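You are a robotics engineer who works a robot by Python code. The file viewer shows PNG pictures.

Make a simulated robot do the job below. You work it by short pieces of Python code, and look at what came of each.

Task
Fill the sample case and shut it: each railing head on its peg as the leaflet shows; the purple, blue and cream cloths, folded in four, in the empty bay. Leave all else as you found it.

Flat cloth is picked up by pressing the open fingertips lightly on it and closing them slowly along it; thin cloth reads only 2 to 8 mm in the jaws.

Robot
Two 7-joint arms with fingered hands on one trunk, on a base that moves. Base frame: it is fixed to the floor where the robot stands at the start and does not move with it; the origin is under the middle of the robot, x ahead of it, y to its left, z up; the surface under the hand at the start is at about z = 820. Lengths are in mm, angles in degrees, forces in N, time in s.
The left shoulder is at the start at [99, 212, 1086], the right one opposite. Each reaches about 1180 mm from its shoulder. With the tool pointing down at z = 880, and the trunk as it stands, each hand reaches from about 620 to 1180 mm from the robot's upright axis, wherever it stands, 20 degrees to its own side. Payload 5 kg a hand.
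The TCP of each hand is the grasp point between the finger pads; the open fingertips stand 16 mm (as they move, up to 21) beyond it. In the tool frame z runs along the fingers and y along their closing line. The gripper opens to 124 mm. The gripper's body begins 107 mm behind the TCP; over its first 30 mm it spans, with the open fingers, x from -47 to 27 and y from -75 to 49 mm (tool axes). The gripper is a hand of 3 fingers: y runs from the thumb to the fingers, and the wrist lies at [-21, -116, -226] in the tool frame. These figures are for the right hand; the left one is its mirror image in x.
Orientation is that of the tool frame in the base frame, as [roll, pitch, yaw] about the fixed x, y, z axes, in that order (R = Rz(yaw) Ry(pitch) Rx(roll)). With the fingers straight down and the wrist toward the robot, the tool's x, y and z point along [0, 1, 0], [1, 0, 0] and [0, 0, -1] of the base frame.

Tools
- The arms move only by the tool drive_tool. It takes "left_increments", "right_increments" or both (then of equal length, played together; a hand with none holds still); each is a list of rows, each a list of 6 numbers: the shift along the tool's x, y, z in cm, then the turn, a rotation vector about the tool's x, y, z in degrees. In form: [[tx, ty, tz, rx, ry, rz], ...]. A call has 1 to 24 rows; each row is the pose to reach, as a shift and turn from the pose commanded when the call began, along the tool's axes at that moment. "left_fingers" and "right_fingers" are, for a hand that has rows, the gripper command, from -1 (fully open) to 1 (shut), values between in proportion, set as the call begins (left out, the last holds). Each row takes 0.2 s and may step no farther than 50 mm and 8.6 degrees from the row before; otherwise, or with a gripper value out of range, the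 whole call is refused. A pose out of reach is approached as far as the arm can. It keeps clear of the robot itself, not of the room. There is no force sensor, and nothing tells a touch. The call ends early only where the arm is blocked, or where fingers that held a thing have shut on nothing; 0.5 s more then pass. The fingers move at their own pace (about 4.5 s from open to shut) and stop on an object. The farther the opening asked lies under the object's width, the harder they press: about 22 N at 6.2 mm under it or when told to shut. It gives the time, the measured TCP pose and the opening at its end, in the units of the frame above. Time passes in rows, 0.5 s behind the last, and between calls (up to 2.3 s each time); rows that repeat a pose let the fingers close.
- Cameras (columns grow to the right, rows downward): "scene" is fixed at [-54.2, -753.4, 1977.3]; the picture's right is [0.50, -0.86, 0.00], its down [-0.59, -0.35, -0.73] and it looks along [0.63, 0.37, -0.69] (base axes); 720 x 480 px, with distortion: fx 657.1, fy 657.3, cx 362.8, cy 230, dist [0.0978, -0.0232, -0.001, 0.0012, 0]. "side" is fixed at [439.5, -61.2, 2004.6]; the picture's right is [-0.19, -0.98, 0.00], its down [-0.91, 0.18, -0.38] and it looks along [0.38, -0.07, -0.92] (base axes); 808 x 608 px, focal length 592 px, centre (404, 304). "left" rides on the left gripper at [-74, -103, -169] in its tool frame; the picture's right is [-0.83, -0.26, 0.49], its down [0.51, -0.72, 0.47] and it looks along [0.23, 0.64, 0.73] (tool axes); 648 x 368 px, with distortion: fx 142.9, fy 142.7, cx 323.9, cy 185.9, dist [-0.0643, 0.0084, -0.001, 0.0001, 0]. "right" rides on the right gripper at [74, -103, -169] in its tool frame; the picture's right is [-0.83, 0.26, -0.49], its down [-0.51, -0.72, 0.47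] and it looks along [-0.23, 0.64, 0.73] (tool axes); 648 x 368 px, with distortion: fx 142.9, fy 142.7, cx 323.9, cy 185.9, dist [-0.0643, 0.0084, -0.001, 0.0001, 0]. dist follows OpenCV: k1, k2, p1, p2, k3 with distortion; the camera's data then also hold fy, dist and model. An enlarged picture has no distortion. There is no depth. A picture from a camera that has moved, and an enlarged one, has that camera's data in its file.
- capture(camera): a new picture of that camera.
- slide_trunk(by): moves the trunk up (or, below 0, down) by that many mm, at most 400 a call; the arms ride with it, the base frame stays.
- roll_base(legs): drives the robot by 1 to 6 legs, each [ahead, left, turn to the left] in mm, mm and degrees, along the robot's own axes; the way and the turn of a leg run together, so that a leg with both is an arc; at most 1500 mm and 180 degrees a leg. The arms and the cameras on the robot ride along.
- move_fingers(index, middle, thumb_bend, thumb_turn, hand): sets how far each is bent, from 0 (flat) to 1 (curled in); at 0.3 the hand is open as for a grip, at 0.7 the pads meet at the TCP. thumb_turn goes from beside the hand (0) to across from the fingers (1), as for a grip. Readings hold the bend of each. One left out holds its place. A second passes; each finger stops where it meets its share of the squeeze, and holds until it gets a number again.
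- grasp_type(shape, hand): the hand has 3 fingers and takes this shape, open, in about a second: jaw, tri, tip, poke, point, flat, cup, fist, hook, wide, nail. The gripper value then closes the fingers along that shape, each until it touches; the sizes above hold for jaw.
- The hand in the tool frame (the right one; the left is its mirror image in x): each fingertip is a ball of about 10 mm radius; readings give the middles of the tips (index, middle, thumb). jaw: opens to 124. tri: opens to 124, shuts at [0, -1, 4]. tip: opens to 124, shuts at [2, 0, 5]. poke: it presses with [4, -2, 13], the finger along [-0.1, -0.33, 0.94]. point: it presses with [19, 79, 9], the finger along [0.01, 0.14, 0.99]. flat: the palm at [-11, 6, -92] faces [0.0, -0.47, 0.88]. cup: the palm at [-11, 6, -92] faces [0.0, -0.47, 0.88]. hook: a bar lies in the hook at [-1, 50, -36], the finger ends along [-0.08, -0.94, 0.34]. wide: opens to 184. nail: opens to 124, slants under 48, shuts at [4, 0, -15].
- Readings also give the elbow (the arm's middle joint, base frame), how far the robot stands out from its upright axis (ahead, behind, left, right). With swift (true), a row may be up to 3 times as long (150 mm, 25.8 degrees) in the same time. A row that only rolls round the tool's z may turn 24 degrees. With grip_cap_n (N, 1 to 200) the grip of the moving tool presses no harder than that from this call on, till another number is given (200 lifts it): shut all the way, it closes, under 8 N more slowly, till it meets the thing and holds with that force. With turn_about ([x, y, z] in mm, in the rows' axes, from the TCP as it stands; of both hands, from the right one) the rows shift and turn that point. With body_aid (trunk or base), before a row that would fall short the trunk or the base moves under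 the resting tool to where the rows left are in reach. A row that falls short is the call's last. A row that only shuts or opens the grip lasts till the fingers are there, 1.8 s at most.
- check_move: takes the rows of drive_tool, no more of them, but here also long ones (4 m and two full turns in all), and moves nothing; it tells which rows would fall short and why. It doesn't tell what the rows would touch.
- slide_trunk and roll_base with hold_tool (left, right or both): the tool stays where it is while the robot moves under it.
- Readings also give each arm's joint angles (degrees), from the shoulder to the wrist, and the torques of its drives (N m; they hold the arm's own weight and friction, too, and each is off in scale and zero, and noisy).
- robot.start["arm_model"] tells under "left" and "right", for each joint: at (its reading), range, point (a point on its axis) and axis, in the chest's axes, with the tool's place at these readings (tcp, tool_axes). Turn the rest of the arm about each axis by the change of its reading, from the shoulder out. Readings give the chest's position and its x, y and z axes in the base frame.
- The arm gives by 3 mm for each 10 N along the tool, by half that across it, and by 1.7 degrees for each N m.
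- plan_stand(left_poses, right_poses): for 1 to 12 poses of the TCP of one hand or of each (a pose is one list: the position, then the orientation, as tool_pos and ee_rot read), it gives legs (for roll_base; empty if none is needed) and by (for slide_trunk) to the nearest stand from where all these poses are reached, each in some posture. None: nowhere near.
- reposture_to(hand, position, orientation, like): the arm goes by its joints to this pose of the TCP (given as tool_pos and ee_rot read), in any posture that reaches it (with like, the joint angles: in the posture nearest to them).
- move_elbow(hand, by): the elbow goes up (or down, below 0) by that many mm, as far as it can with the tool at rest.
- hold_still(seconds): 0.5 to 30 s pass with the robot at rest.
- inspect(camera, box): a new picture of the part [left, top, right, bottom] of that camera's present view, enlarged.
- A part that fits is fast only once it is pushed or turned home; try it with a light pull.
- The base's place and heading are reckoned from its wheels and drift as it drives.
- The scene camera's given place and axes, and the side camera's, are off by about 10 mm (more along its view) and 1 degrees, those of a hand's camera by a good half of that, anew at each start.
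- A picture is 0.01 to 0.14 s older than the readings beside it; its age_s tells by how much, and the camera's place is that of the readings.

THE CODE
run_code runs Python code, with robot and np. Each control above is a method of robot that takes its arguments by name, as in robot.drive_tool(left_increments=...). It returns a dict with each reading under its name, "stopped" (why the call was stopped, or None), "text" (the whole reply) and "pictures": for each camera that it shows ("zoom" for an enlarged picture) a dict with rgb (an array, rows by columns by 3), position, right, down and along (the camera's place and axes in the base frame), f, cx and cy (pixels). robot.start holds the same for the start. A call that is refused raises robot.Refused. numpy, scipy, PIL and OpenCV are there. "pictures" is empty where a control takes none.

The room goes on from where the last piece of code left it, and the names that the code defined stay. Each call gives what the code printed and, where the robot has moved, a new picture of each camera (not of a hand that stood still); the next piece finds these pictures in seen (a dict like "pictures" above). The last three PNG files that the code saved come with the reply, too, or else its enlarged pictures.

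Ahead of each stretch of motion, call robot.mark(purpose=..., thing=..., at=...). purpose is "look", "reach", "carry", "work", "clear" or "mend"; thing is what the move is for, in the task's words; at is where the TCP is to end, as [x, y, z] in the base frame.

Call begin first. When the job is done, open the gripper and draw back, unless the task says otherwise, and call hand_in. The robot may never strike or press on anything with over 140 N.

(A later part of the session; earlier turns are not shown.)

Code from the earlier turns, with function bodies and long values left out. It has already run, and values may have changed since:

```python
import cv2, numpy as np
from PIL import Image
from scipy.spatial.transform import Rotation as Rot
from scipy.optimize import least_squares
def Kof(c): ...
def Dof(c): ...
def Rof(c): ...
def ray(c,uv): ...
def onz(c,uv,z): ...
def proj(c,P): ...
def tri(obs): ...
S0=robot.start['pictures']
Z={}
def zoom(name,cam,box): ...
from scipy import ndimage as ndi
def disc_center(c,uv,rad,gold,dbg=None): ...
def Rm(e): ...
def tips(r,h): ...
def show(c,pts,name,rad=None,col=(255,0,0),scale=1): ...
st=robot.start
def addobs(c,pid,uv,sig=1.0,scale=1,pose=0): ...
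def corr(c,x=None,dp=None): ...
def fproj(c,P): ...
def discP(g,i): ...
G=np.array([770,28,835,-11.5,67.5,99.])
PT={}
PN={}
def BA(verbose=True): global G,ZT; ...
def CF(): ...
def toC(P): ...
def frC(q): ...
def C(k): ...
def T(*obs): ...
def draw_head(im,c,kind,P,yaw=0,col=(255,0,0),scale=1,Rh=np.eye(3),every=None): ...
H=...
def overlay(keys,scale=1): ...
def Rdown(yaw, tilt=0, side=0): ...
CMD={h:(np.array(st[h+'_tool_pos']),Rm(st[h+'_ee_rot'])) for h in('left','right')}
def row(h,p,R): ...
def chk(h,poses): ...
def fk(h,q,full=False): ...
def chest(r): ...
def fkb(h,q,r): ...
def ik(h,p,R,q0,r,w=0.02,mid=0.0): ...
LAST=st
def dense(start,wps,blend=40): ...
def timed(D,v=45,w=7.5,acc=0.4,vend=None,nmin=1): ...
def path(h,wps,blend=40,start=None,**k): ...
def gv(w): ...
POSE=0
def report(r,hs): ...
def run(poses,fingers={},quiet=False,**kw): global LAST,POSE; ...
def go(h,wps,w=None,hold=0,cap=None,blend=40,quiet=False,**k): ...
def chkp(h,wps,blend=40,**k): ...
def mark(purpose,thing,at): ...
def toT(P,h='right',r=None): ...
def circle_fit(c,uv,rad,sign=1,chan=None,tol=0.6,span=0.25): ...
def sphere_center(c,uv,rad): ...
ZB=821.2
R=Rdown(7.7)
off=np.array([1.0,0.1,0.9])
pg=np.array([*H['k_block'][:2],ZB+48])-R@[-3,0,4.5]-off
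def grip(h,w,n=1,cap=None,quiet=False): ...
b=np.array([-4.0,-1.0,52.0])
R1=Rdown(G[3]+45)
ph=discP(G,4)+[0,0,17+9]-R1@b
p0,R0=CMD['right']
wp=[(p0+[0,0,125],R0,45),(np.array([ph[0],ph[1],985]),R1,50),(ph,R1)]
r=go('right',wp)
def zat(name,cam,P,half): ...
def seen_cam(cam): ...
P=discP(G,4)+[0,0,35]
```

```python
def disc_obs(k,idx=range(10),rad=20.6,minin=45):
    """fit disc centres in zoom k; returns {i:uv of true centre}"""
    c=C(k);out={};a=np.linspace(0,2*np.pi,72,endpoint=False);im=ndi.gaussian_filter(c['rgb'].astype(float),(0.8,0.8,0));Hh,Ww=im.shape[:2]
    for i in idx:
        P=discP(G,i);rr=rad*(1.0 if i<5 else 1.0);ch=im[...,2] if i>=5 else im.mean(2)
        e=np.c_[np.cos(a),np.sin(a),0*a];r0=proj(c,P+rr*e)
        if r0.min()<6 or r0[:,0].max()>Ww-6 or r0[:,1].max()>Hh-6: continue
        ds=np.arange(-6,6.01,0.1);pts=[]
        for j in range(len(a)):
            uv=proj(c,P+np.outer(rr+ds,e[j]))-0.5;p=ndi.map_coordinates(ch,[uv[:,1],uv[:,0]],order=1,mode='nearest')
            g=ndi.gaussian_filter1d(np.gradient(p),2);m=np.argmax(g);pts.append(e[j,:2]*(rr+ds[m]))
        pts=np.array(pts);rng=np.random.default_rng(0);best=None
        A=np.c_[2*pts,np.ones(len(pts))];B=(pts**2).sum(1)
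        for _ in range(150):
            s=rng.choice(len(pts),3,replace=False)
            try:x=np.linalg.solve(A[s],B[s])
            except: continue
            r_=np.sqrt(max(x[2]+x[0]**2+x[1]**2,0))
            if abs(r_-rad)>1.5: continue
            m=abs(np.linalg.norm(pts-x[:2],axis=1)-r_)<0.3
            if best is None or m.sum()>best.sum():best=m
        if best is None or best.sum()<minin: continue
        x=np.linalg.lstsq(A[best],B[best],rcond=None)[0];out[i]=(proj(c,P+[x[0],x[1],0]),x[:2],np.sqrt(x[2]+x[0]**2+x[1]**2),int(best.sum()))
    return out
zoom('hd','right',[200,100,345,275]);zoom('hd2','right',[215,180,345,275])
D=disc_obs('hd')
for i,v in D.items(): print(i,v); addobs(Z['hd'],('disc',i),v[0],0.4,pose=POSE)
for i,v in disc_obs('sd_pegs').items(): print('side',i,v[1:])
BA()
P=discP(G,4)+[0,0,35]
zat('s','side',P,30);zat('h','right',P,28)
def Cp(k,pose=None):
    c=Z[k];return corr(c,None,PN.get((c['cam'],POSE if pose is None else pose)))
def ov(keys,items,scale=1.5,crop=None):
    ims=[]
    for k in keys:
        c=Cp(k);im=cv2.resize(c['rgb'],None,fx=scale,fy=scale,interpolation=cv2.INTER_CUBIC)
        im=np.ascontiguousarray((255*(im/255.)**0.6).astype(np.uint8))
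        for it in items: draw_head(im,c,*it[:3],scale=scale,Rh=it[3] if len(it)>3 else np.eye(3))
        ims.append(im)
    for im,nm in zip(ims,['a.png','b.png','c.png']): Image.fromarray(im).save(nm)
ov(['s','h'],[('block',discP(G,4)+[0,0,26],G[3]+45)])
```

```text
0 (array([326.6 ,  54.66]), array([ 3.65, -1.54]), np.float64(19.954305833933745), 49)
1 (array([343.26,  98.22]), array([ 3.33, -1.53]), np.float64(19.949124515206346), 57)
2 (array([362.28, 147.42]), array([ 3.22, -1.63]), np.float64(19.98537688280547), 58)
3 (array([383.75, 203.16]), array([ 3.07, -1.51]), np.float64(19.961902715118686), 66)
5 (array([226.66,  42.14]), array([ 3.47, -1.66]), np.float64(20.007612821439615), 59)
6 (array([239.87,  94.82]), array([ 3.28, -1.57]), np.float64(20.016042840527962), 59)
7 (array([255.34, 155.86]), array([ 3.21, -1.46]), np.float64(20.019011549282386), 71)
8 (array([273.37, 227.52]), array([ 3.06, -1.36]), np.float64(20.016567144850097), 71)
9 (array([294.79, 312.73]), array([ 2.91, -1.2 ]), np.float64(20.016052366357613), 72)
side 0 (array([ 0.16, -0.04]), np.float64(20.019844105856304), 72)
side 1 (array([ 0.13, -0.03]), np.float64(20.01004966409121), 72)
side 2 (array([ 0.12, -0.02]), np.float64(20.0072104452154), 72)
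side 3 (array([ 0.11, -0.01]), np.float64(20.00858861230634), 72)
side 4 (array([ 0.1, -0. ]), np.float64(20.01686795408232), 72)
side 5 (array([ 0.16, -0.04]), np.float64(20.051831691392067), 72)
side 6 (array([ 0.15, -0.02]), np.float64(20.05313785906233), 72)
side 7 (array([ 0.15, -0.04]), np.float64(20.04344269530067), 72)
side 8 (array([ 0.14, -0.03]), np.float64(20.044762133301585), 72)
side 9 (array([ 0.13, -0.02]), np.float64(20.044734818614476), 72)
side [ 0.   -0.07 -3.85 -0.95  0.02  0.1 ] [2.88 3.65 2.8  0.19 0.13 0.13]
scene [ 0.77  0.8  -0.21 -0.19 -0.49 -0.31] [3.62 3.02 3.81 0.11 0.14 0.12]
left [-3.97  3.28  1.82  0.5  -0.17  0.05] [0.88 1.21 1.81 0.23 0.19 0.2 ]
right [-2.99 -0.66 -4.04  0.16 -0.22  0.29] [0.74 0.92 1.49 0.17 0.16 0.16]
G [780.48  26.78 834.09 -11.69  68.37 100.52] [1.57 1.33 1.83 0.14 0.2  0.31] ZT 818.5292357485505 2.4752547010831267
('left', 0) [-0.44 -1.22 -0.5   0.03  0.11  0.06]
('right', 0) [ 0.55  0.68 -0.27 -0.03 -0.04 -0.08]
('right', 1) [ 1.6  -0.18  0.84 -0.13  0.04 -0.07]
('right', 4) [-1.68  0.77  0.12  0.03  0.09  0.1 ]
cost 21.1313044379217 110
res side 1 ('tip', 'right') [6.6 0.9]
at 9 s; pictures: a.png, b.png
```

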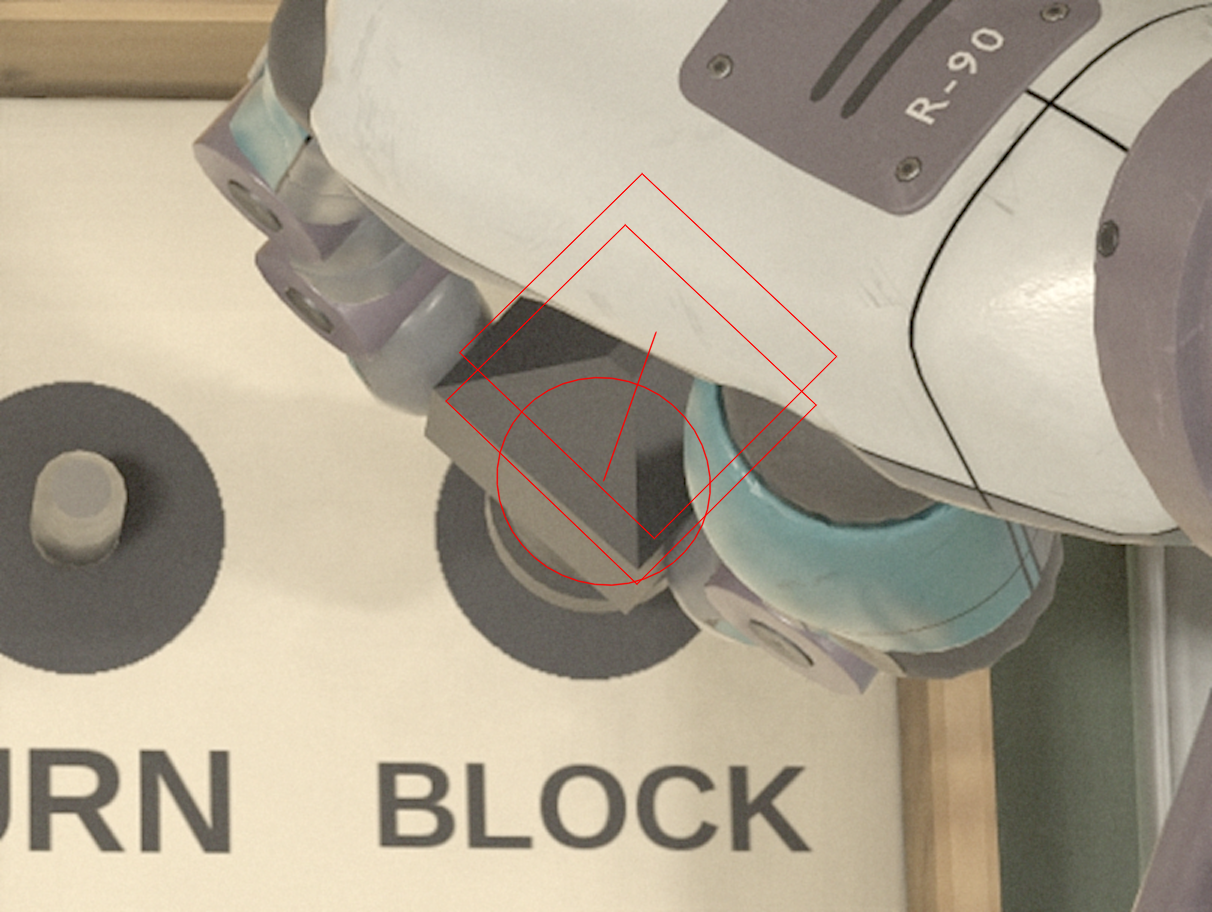

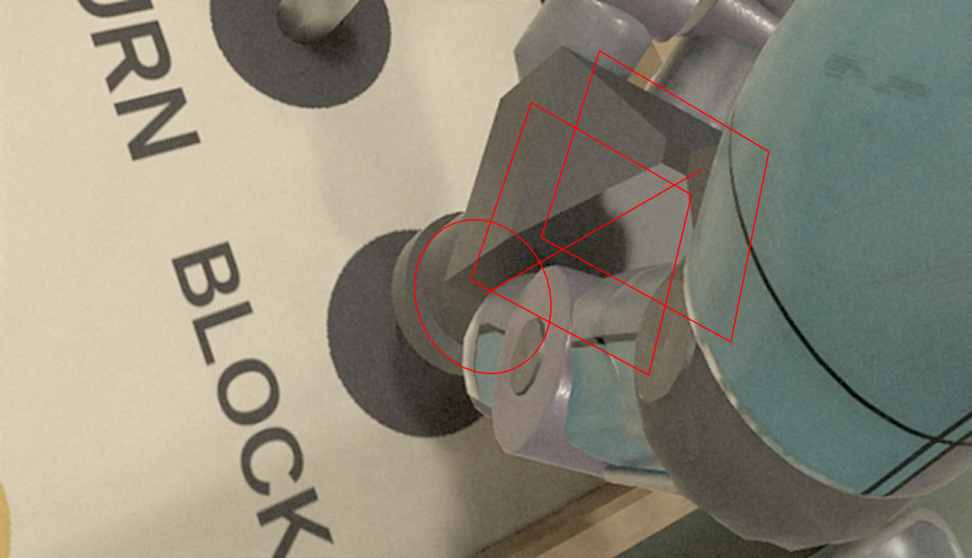

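```python
def fit_head(feats,P0,yaw0=0,scale=1.5,Rp=np.eye(3),wt=0.05,wz=0.05):
    """feats: (key,'pt',xyz,uv) | (key,'ring',(h,r),[uv..]) | (key,'sph',(h,r),[uv..])"""
    a=np.linspace(0,2*np.pi,361)
    cams={f[0]:Cp(f[0]) for f in feats}
    def pose(x): return x[:3],Rot.from_rotvec(np.radians([x[3],x[4],0])).as_matrix()@Rot.from_euler('z',x[5],degrees=True).as_matrix()
    def f(x):
        P,R=pose(x);r=[]
        for k,t,m,uv in feats:
            c=cams[k];uv=np.array(uv,float)/scale;mm=((P-c['position'])@c['along'])/c['f']
            if t=='pt': r+=list((proj(c,P+R@np.array(m))-uv)*mm)
            elif t=='ring':
                q=proj(c,P+np.c_[m[1]*np.cos(a),m[1]*np.sin(a),m[0]+0*a]@R.T).astype(np.float32)
                r+=[cv2.pointPolygonTest(q,(float(u),float(v)),True)*mm for u,v in uv]
            else:
                cc=P+R@[0,0,m[0]]
                for u in uv:
                    o,d=ray(c,u);r.append(np.linalg.norm(np.cross(cc-o,d))-m[1])
        return np.r_[r,wt*x[3],wt*x[4],0.01*(x[5]-yaw0),wz*(x[2]-P0[2])]
    s=least_squares(f,np.r_[P0,0,0,yaw0],diff_step=None,jac='3-point',x_scale=1) if False else least_squares(lambda y:f(y+np.r_[P0,0,0,yaw0]-10),np.full(6,10.),diff_step=0.01)
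    x=s.x+np.r_[P0,0,0,yaw0]-10;P,R=pose(x)
    sd=0.3*np.sqrt(np.diag(np.linalg.inv(s.jac.T@s.jac)))
    print('base',P,'rel',P-P0,'tilt',x[3:5],'yaw',round(x[5],1),'rms',np.sqrt(np.mean(s.fun**2)).round(2),'sd',sd);return P,R
d=16.6
feats=[('s','pt',(d,d,59),(436,385)),('s','pt',(d,d,37),(426,435)),('s','pt',(-d,d,59),(638,568)),('s','pt',(-d,d,37),(625,613)),
('s','ring',(0,14),[(486,500),(500,557),(540,596),(590,611)]),
('h','pt',(d,d,59),(566,46)),('h','pt',(d,d,37),(500,99)),('h','ring',(0,14),[(393,290),(412,236),(420,348)])]
P,Rh=fit_head(feats,discP(G,4)+[0,0,26],G[3]+45)
ov(['s','h'],[('block',P,0,Rh)])
```

```text
base [ 722.42 -238.8   858.79] rel [-2.66  2.21 -1.3 ] tilt [-1.31 -0.04] yaw 35.3 rms 0.18 sd [0.26 0.16 0.45 0.23 0.28 0.4 ]
at 9 s; pictures: a.png, b.png
```

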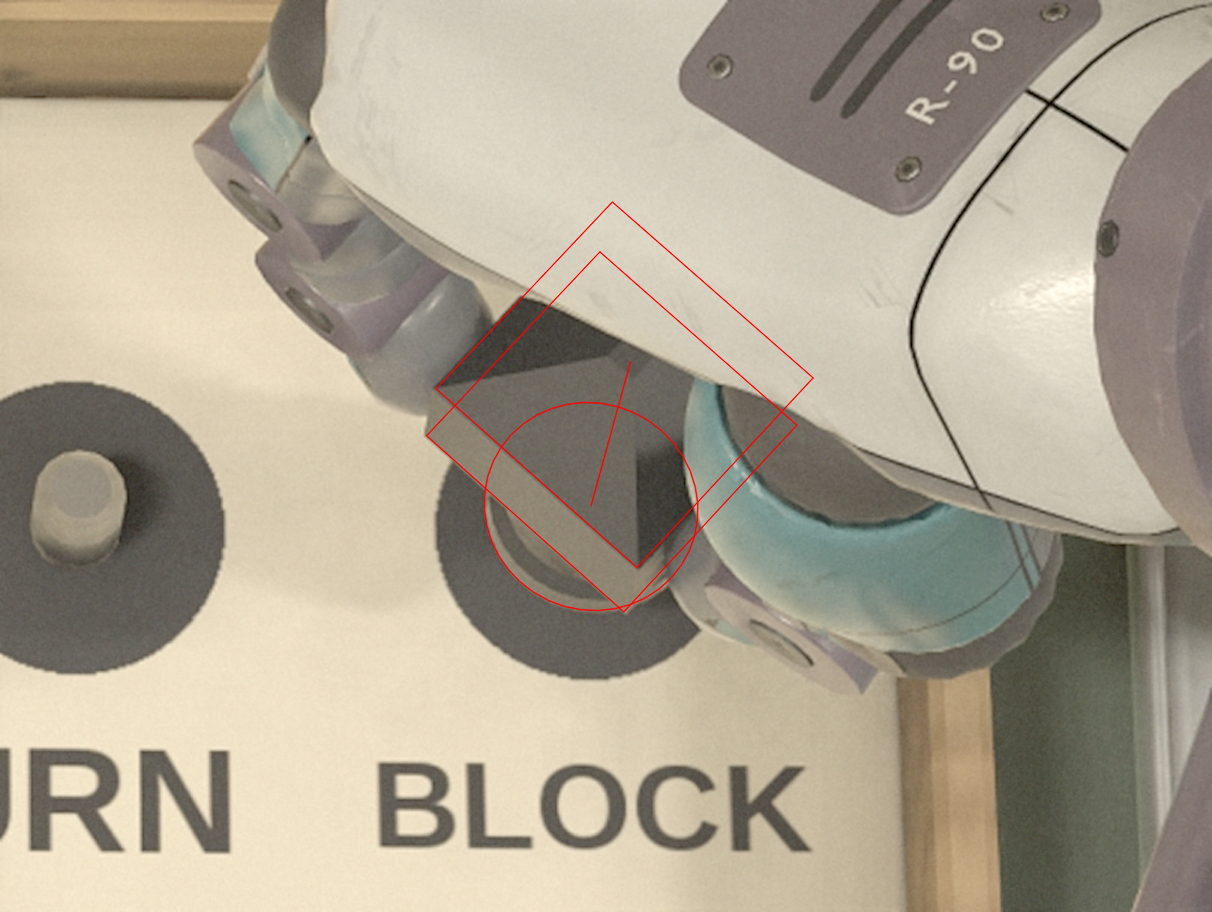

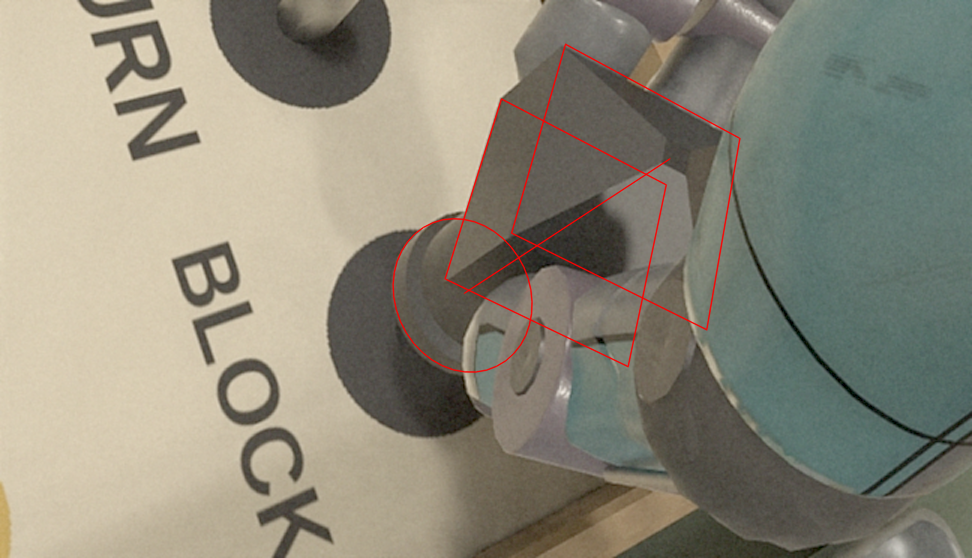

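```python
def seat_pose(h,P,Rh,target,dyaw=0):
    ax=Rh[:,2];v=np.cross(ax,[0,0,1]);Q=Rot.from_euler('z',dyaw,degrees=True).as_matrix()@Rot.from_rotvec(v).as_matrix()
    p,R=CMD[h];return target+Q@(p-P),Q@R
def force(h,r,r0):
    dt=np.array(r[h+'_joint torques'])-np.array(r0[h+'_joint torques']);p,R,pts,ax=fkb(h,r[h+'_joint angles'],r)
    J=np.array([np.cross(ax[i],(p-pts[i])/1000) for i in range(7)]);w=1/np.array([1,1,.7,.7,.2,.2,.15]);return -np.linalg.lstsq(J*w[:,None],dt*w,rcond=None)[0]
r0=LAST
print('in-hand base',toT(P-PN['right',POSE][:3]))
ps,Rs=seat_pose('right',P,Rh,discP(G,4),-2)
r=go('right',[(ps+[0,0,20],Rs,3),(ps+[0,0,8],Rs)],v=7,acc=0.8)
print(force('right',r,r0),r['right_joint torques'],r0['right_joint torques'])
Pq=discP(G,4)+[0,0,25];zat('s','side',Pq,30);zat('h','right',Pq,28)
PN['right',POSE]=PN['right',POSE-1]
ov(['s','h'],[('block',discP(G,4)+[0,0,8],G[3]+45)],1)
```

```text
in-hand base [-3.3  -0.77 53.12]
t 10.7 stopped None
  right [ 726.3 -240.6  895.3] err [ 0.54 -0.29 -0.16] [-0.19  0.1  -0.02] w 27.7 q [-4.3, 128.2, 30.1, 115.6, 95.7, -27.7, 23.4] tips [[9.1, 22.0, 4.7], [-14.7, 24.0, 4.2], [-0.8, -25.9, 3.2]]
[ 0.49 -0.22 -0.08] [34.07, 11.51, 14.68, -5.01, -0.17, 1.64, 0.0] [33.84, 11.29, 14.76, -5.56, -0.25, 1.59, 0.19]
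at 11 s; pictures: scene, right, side, a.png, b.png
```

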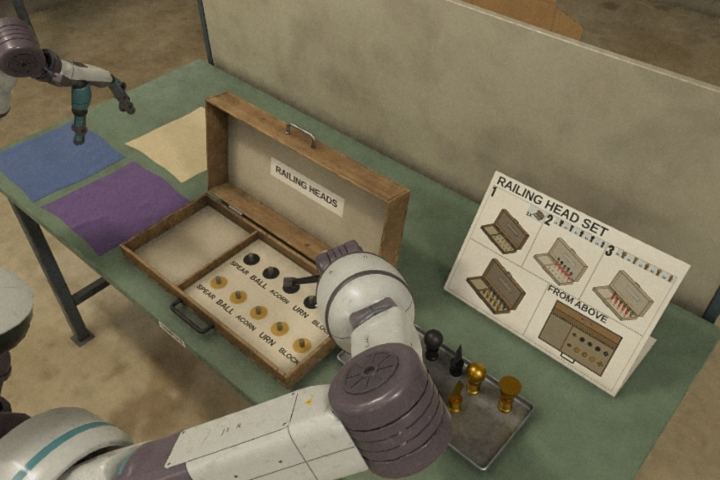

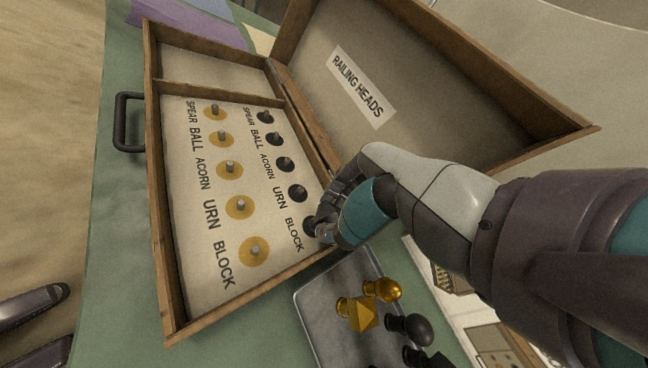

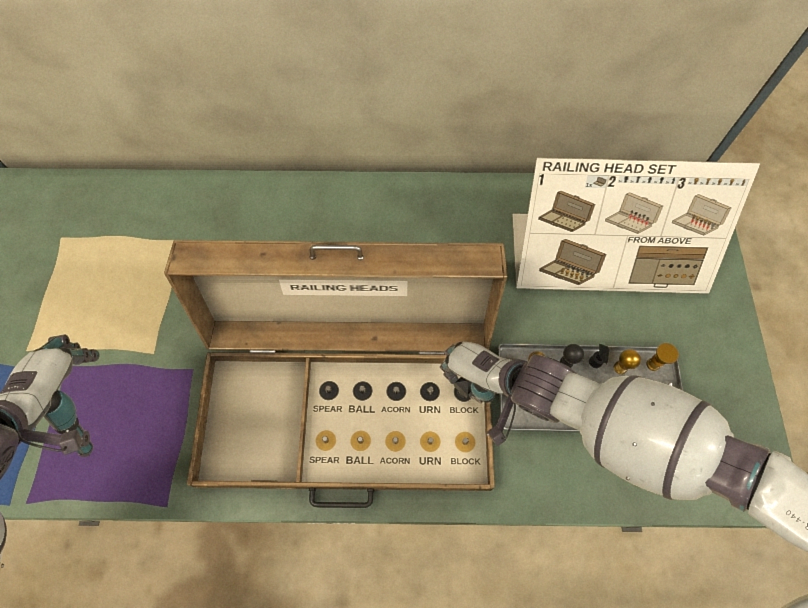

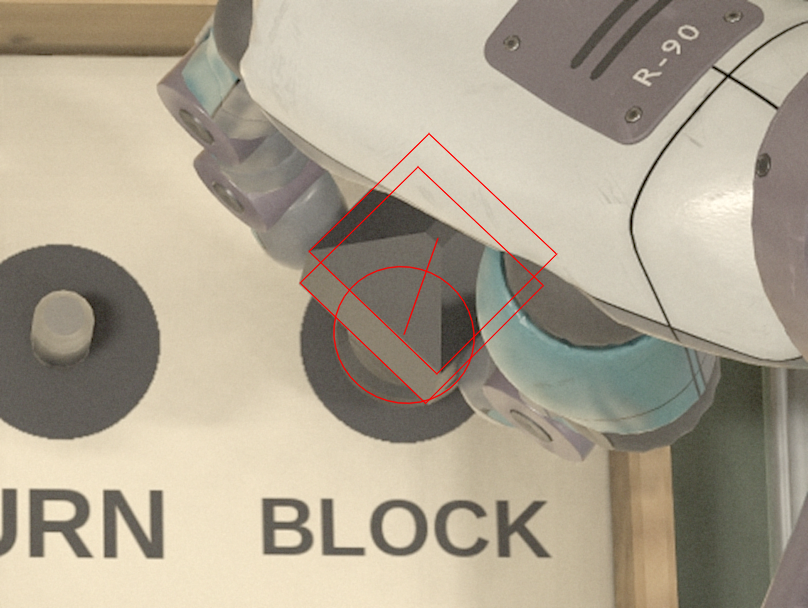

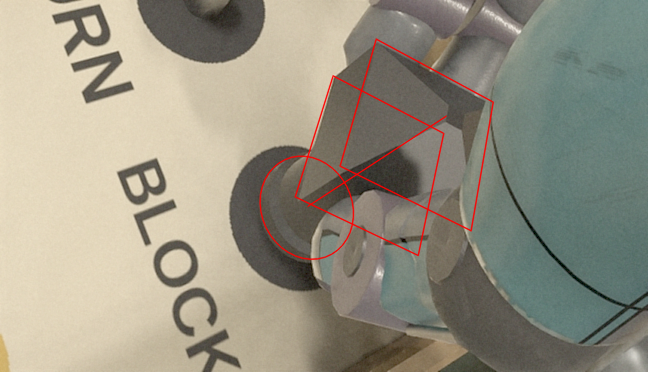

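```python
mark('work','black block railing head',ps)
r=go('right',[(ps+[0,0,-4],Rs)],v=6,acc=0.8,hold=1)
print(force('right',r,r0),r['right_joint torques'])
Pq=discP(G,4)+[0,0,25];zat('s','side',Pq,30);zat('h','right',Pq,28)
PN['right',POSE]=PN['right',POSE-1]
ov(['s','h'],[('block',discP(G,4),G[3]+45)],1.5)
```

```text
t 11.5 stopped None
  right [ 725.8 -240.2  887.5] err [0.04 0.11 4.04] [-0.21 -0.26  0.07] w 27.9 q [-4.9, 128.5, 29.6, 115.8, 94.0, -26.5, 24.7] tips [[9.1, 22.0, 4.7], [-14.6, 23.5, 5.1], [-0.8, -25.9, 3.2]]
[1.02 2.05 5.7 ] [30.49, 10.77, 10.73, -4.6, -0.35, 0.46, 0.0]
at 12 s; pictures: scene, right, side, a.png, b.png
```

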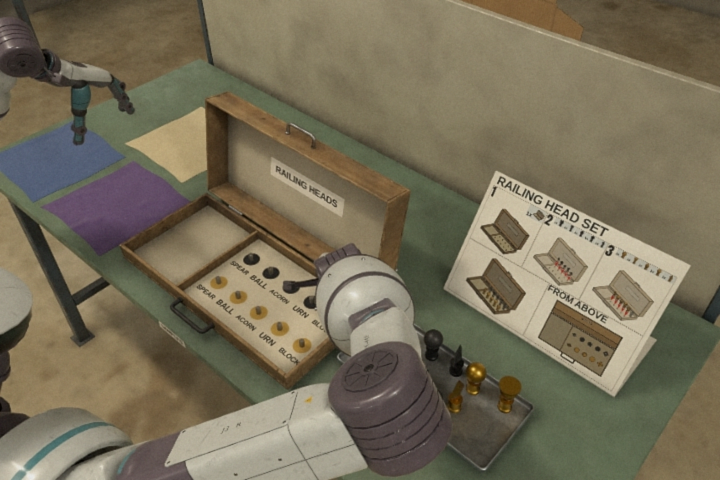

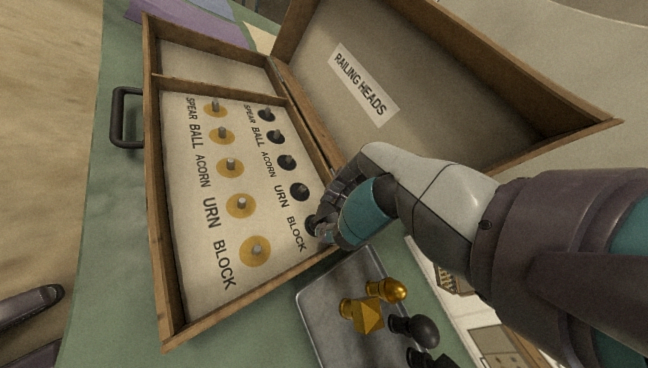

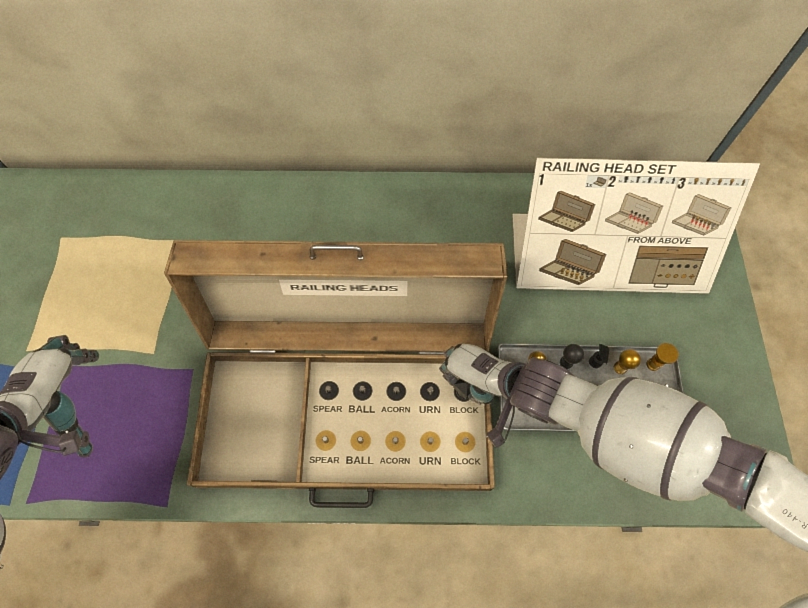

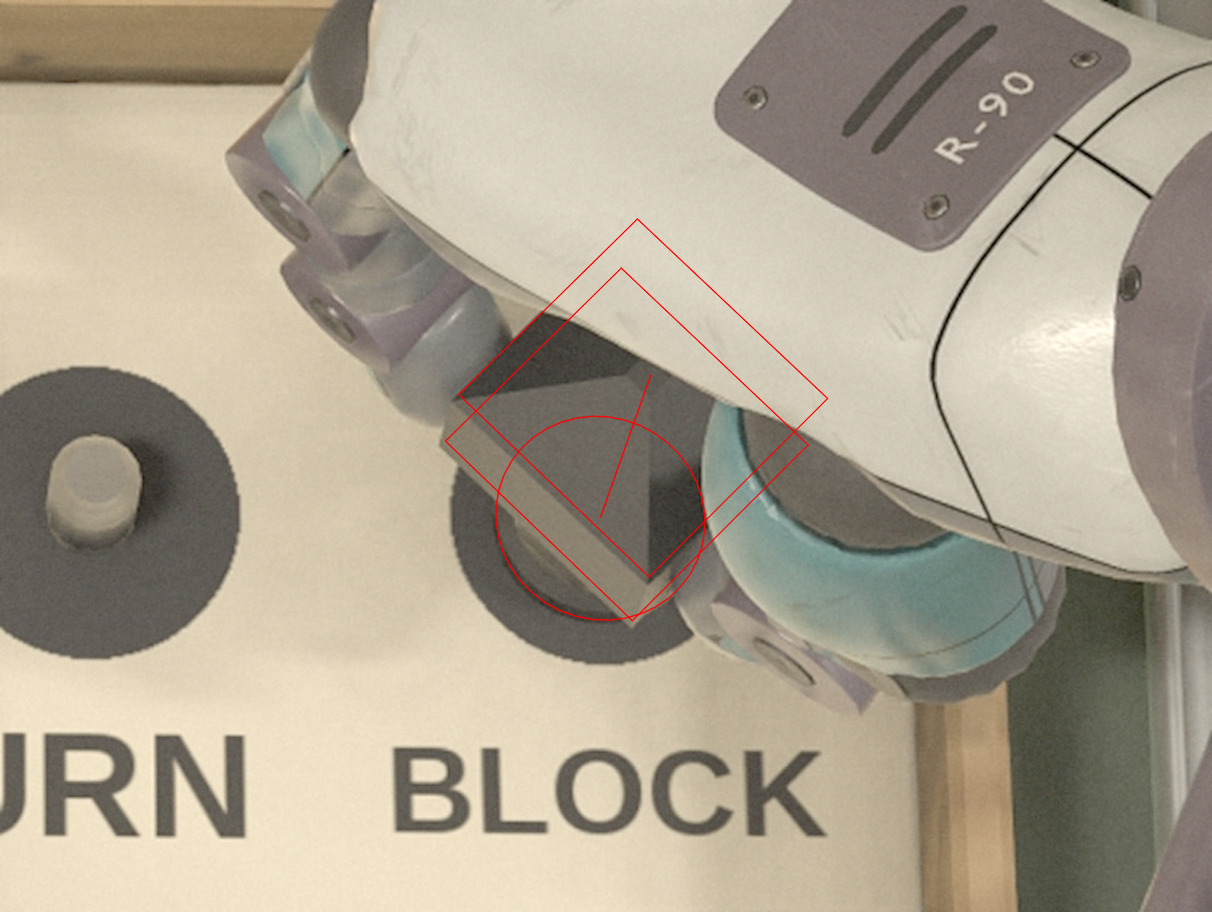

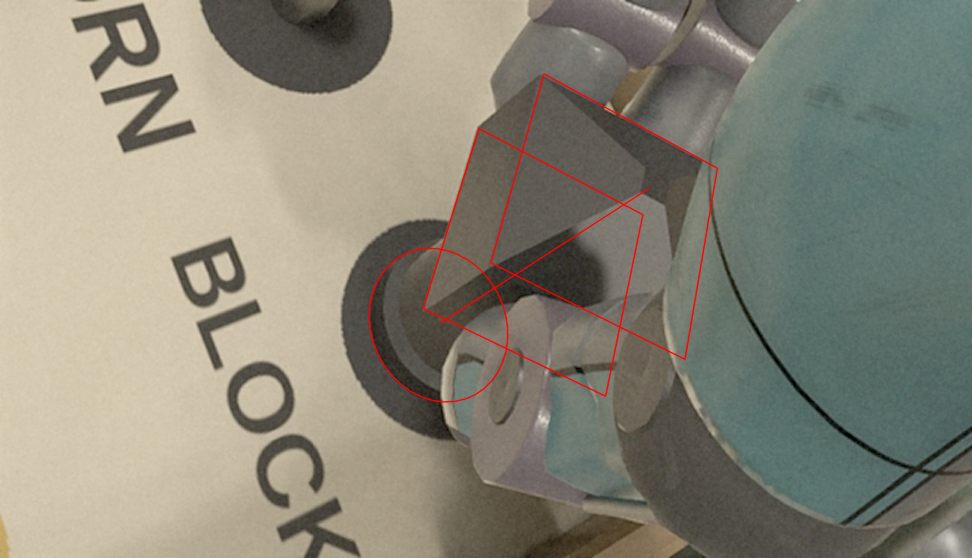

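```python
r=go('right',[(ps+[0,0,-12],Rs)],v=4,acc=0.8,hold=1)
print(force('right',r,r0),r['right_joint torques'])
zat('h1','right',Pq,28)
r=go('right',[(ps+[0,0,3],Rs)],v=6,acc=0.8,hold=1)
print(force('right',r,r0),r['right_joint torques'])
zat('h','right',Pq,28)
PN['right',POSE]=PN['right',POSE-2]
Image.fromarray(np.hstack([Z['h1']['rgb'],Z['h']['rgb']])).save('c.png')
ov(['h'],[('block',discP(G,4),G[3]+45)],1.5)
```

```text
t 12.4 stopped None
  right [ 726.  -239.7  886.7] err [ 0.24  0.61 11.24] [-0.16 -0.35 -0.03] w 28.3 q [-5.1, 128.6, 29.5, 115.7, 93.5, -26.3, 25.1] tips [[9.1, 22.0, 4.7], [-14.6, 23.5, 5.1], [-0.8, -25.9, 3.2]]
[ 0.79 -0.4  20.51] [20.65, 11.27, 5.42, -0.46, -0.29, -0.83, -0.22]
t 13.6 stopped None
  right [ 726.1 -240.8  889.8] err [ 0.34 -0.49 -0.66] [-0.14  0.01 -0.03] w 27.8 q [-4.7, 128.4, 29.9, 115.7, 94.9, -27.1, 24.0] tips [[9.1, 22.0, 4.7], [-14.6, 23.5, 5.1], [-0.8, -25.9, 3.2]]
[-0.76  1.13 -0.92] [34.41, 11.63, 14.91, -7.02, -0.27, 1.55, 0.07]
at 14 s; pictures: scene, side, c.png, a.png
```

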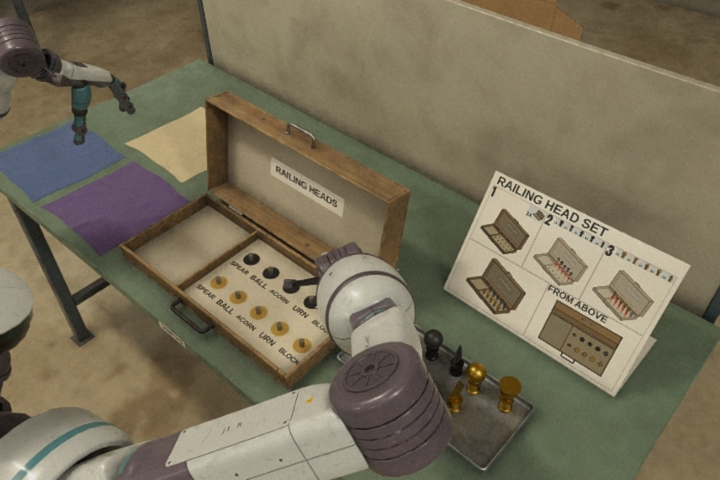

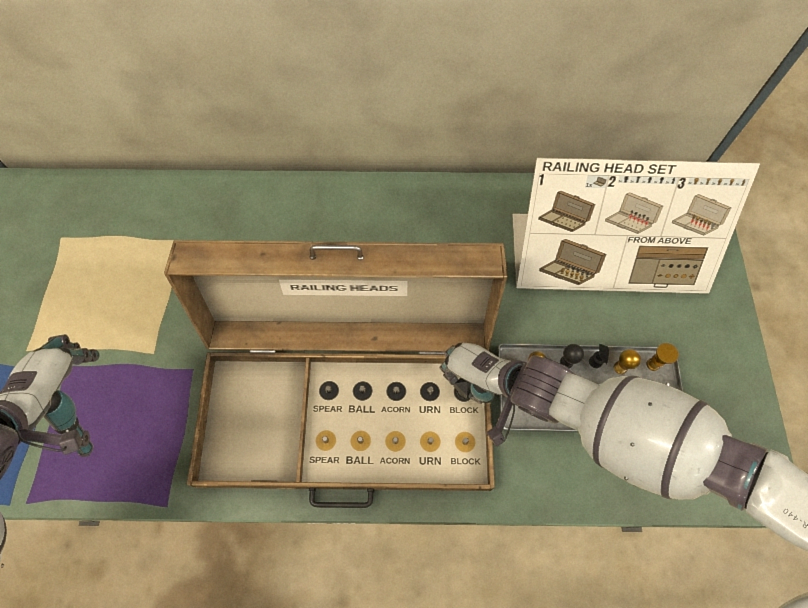

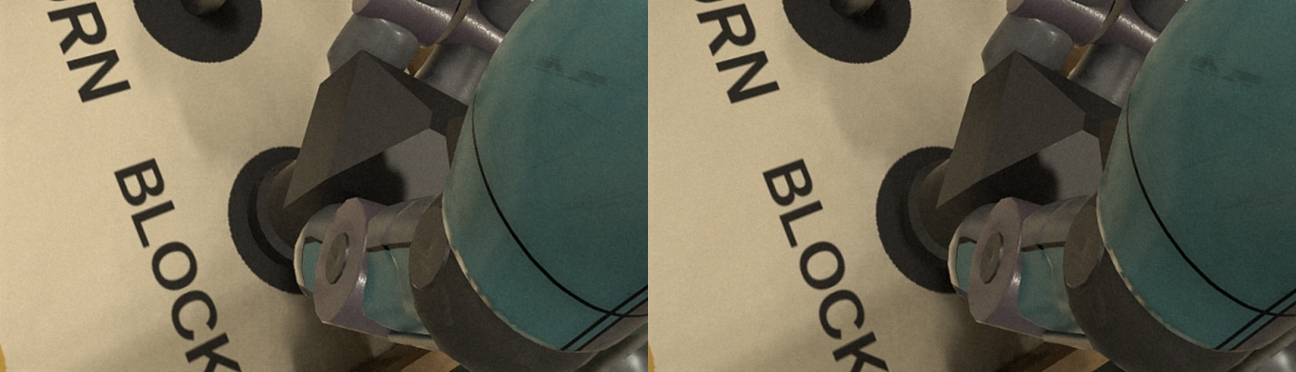

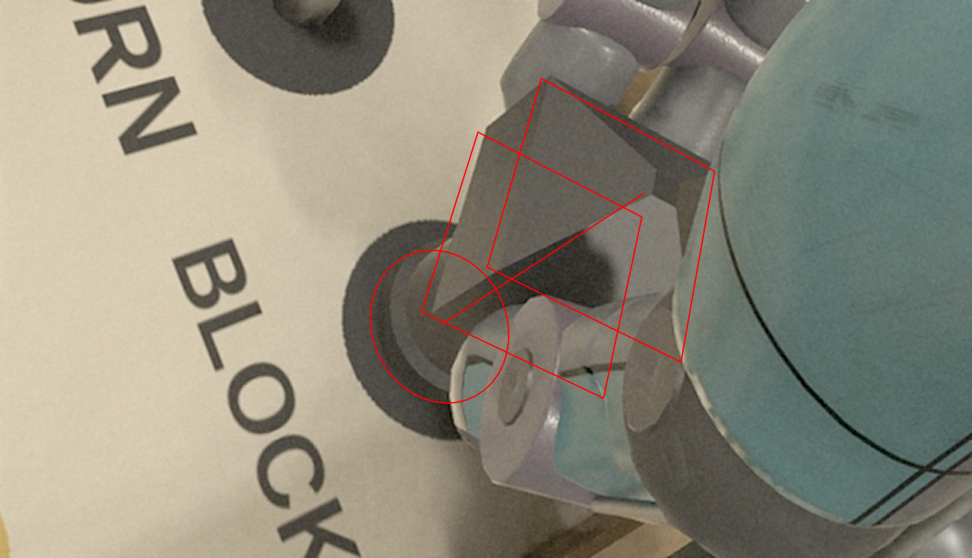

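```python
r=go('right',[(ps+[0,0,-23],Rs)],v=6,acc=0.8,hold=1)
print(force('right',r,r0),r['right_joint torques'])
zat('h1','right',Pq,28);zat('s1','side',Pq,30)
Image.fromarray(Z['h1']['rgb']).save('c.png')
PN['right',POSE]=PN['right',4]
ov(['h1','s1'],[('block',discP(G,4),G[3]+45)],1.5)
```

```text
t 15.4 stopped None
  right [ 725.7 -239.9  864.8] err [-0.06  0.41  0.34] [-0.28  0.04 -0.03] w 23.3 q [-6.6, 129.1, 28.7, 115.9, 90.7, -24.7, 27.4] tips [[7.7, 16.9, 3.7], [-14.4, 18.2, 3.9], [-0.1, -20.2, 2.5]]
[ 0.78  1.2  -0.03] [34.56, 10.97, 13.34, -5.47, -0.3, 1.37, 0.19]
at 15 s; pictures: scene, right, side, c.png, a.png, b.png
```

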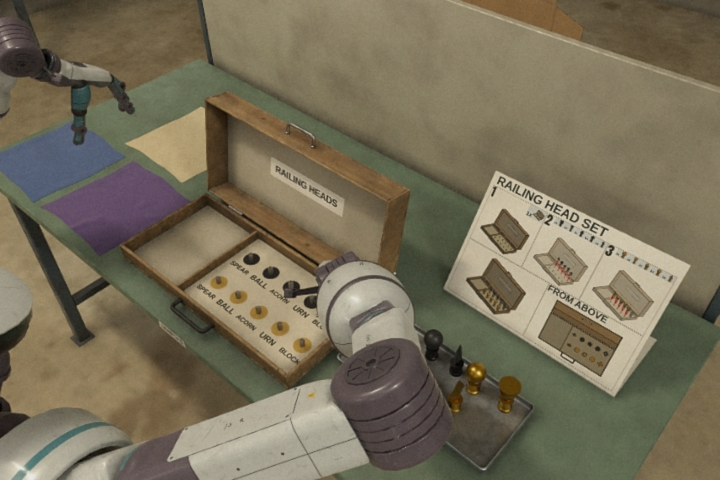

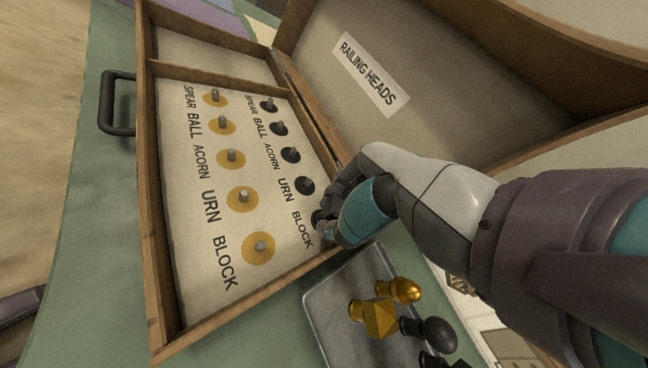

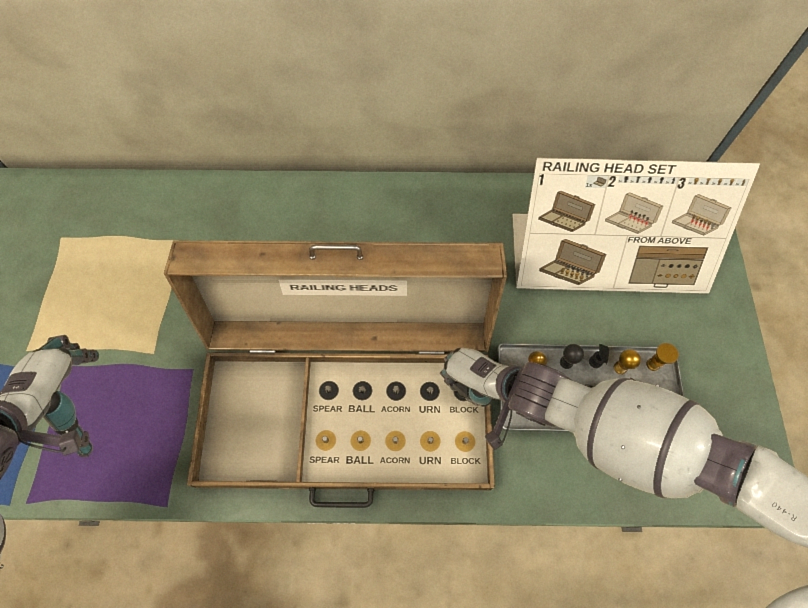

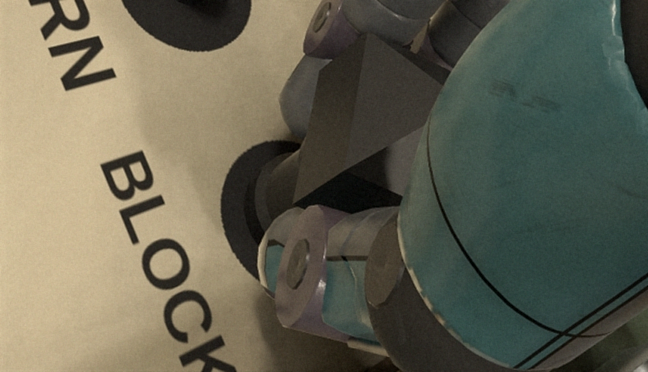

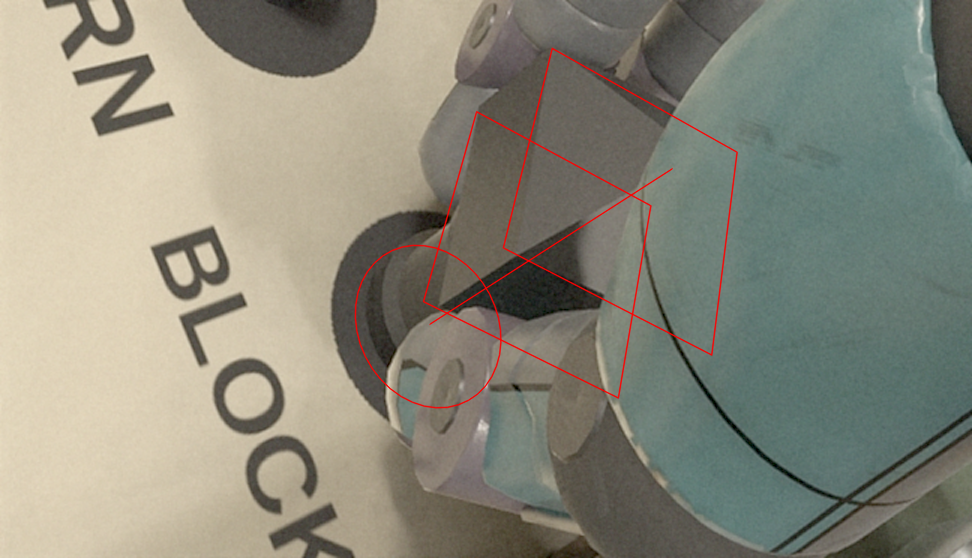

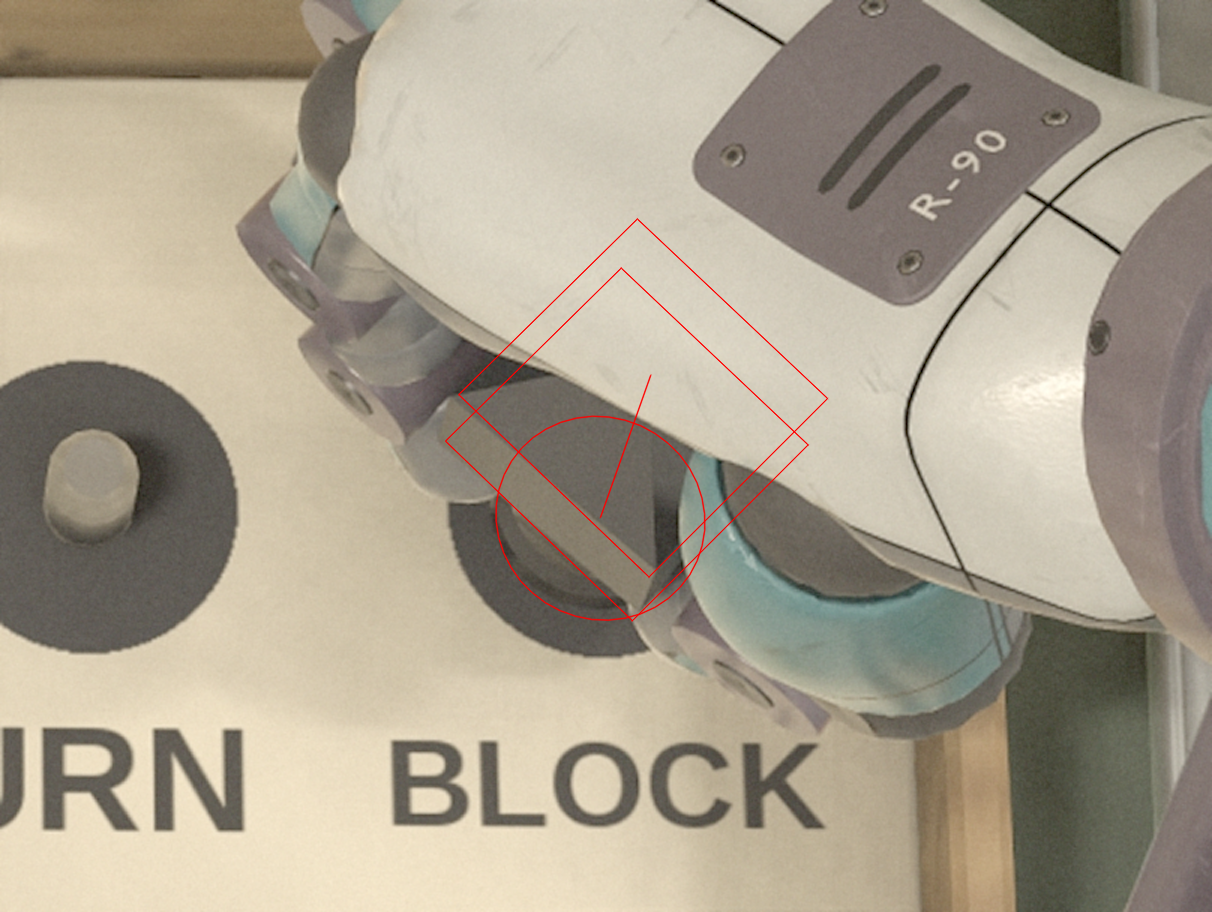

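```python
r=go('right',[(ps+[0,0,-19.5],Rs)],v=6,acc=0.8,hold=1)
print(force('right',r,r0),r['right_joint torques'])
zat('h','right',Pq,28);zat('s','side',Pq,30)
Image.fromarray(np.hstack([Z['h1']['rgb'],Z['h']['rgb']])).save('a.png')
Image.fromarray(np.hstack([Z['s1']['rgb'][100:500,100:700],Z['s']['rgb'][100:500,100:700]])).save('b.png')
```

```text
t 16.2 stopped None
  right [ 725.4 -240.6  867.9] err [-0.36 -0.29 -0.06] [-0.19  0.1  -0.02] w 22.5 q [-6.3, 128.9, 28.8, 115.9, 91.2, -25.0, 26.9] tips [[8.7, 16.1, 4.4], [-15.3, 18.8, 4.6], [-0.4, -20.1, 2.4]]
[ 0.39  1.36 -1.77] [35.33, 10.69, 14.7, -5.73, -0.44, 1.57, 0.05]
at 16 s; pictures: scene, right, side, a.png, b.png
```

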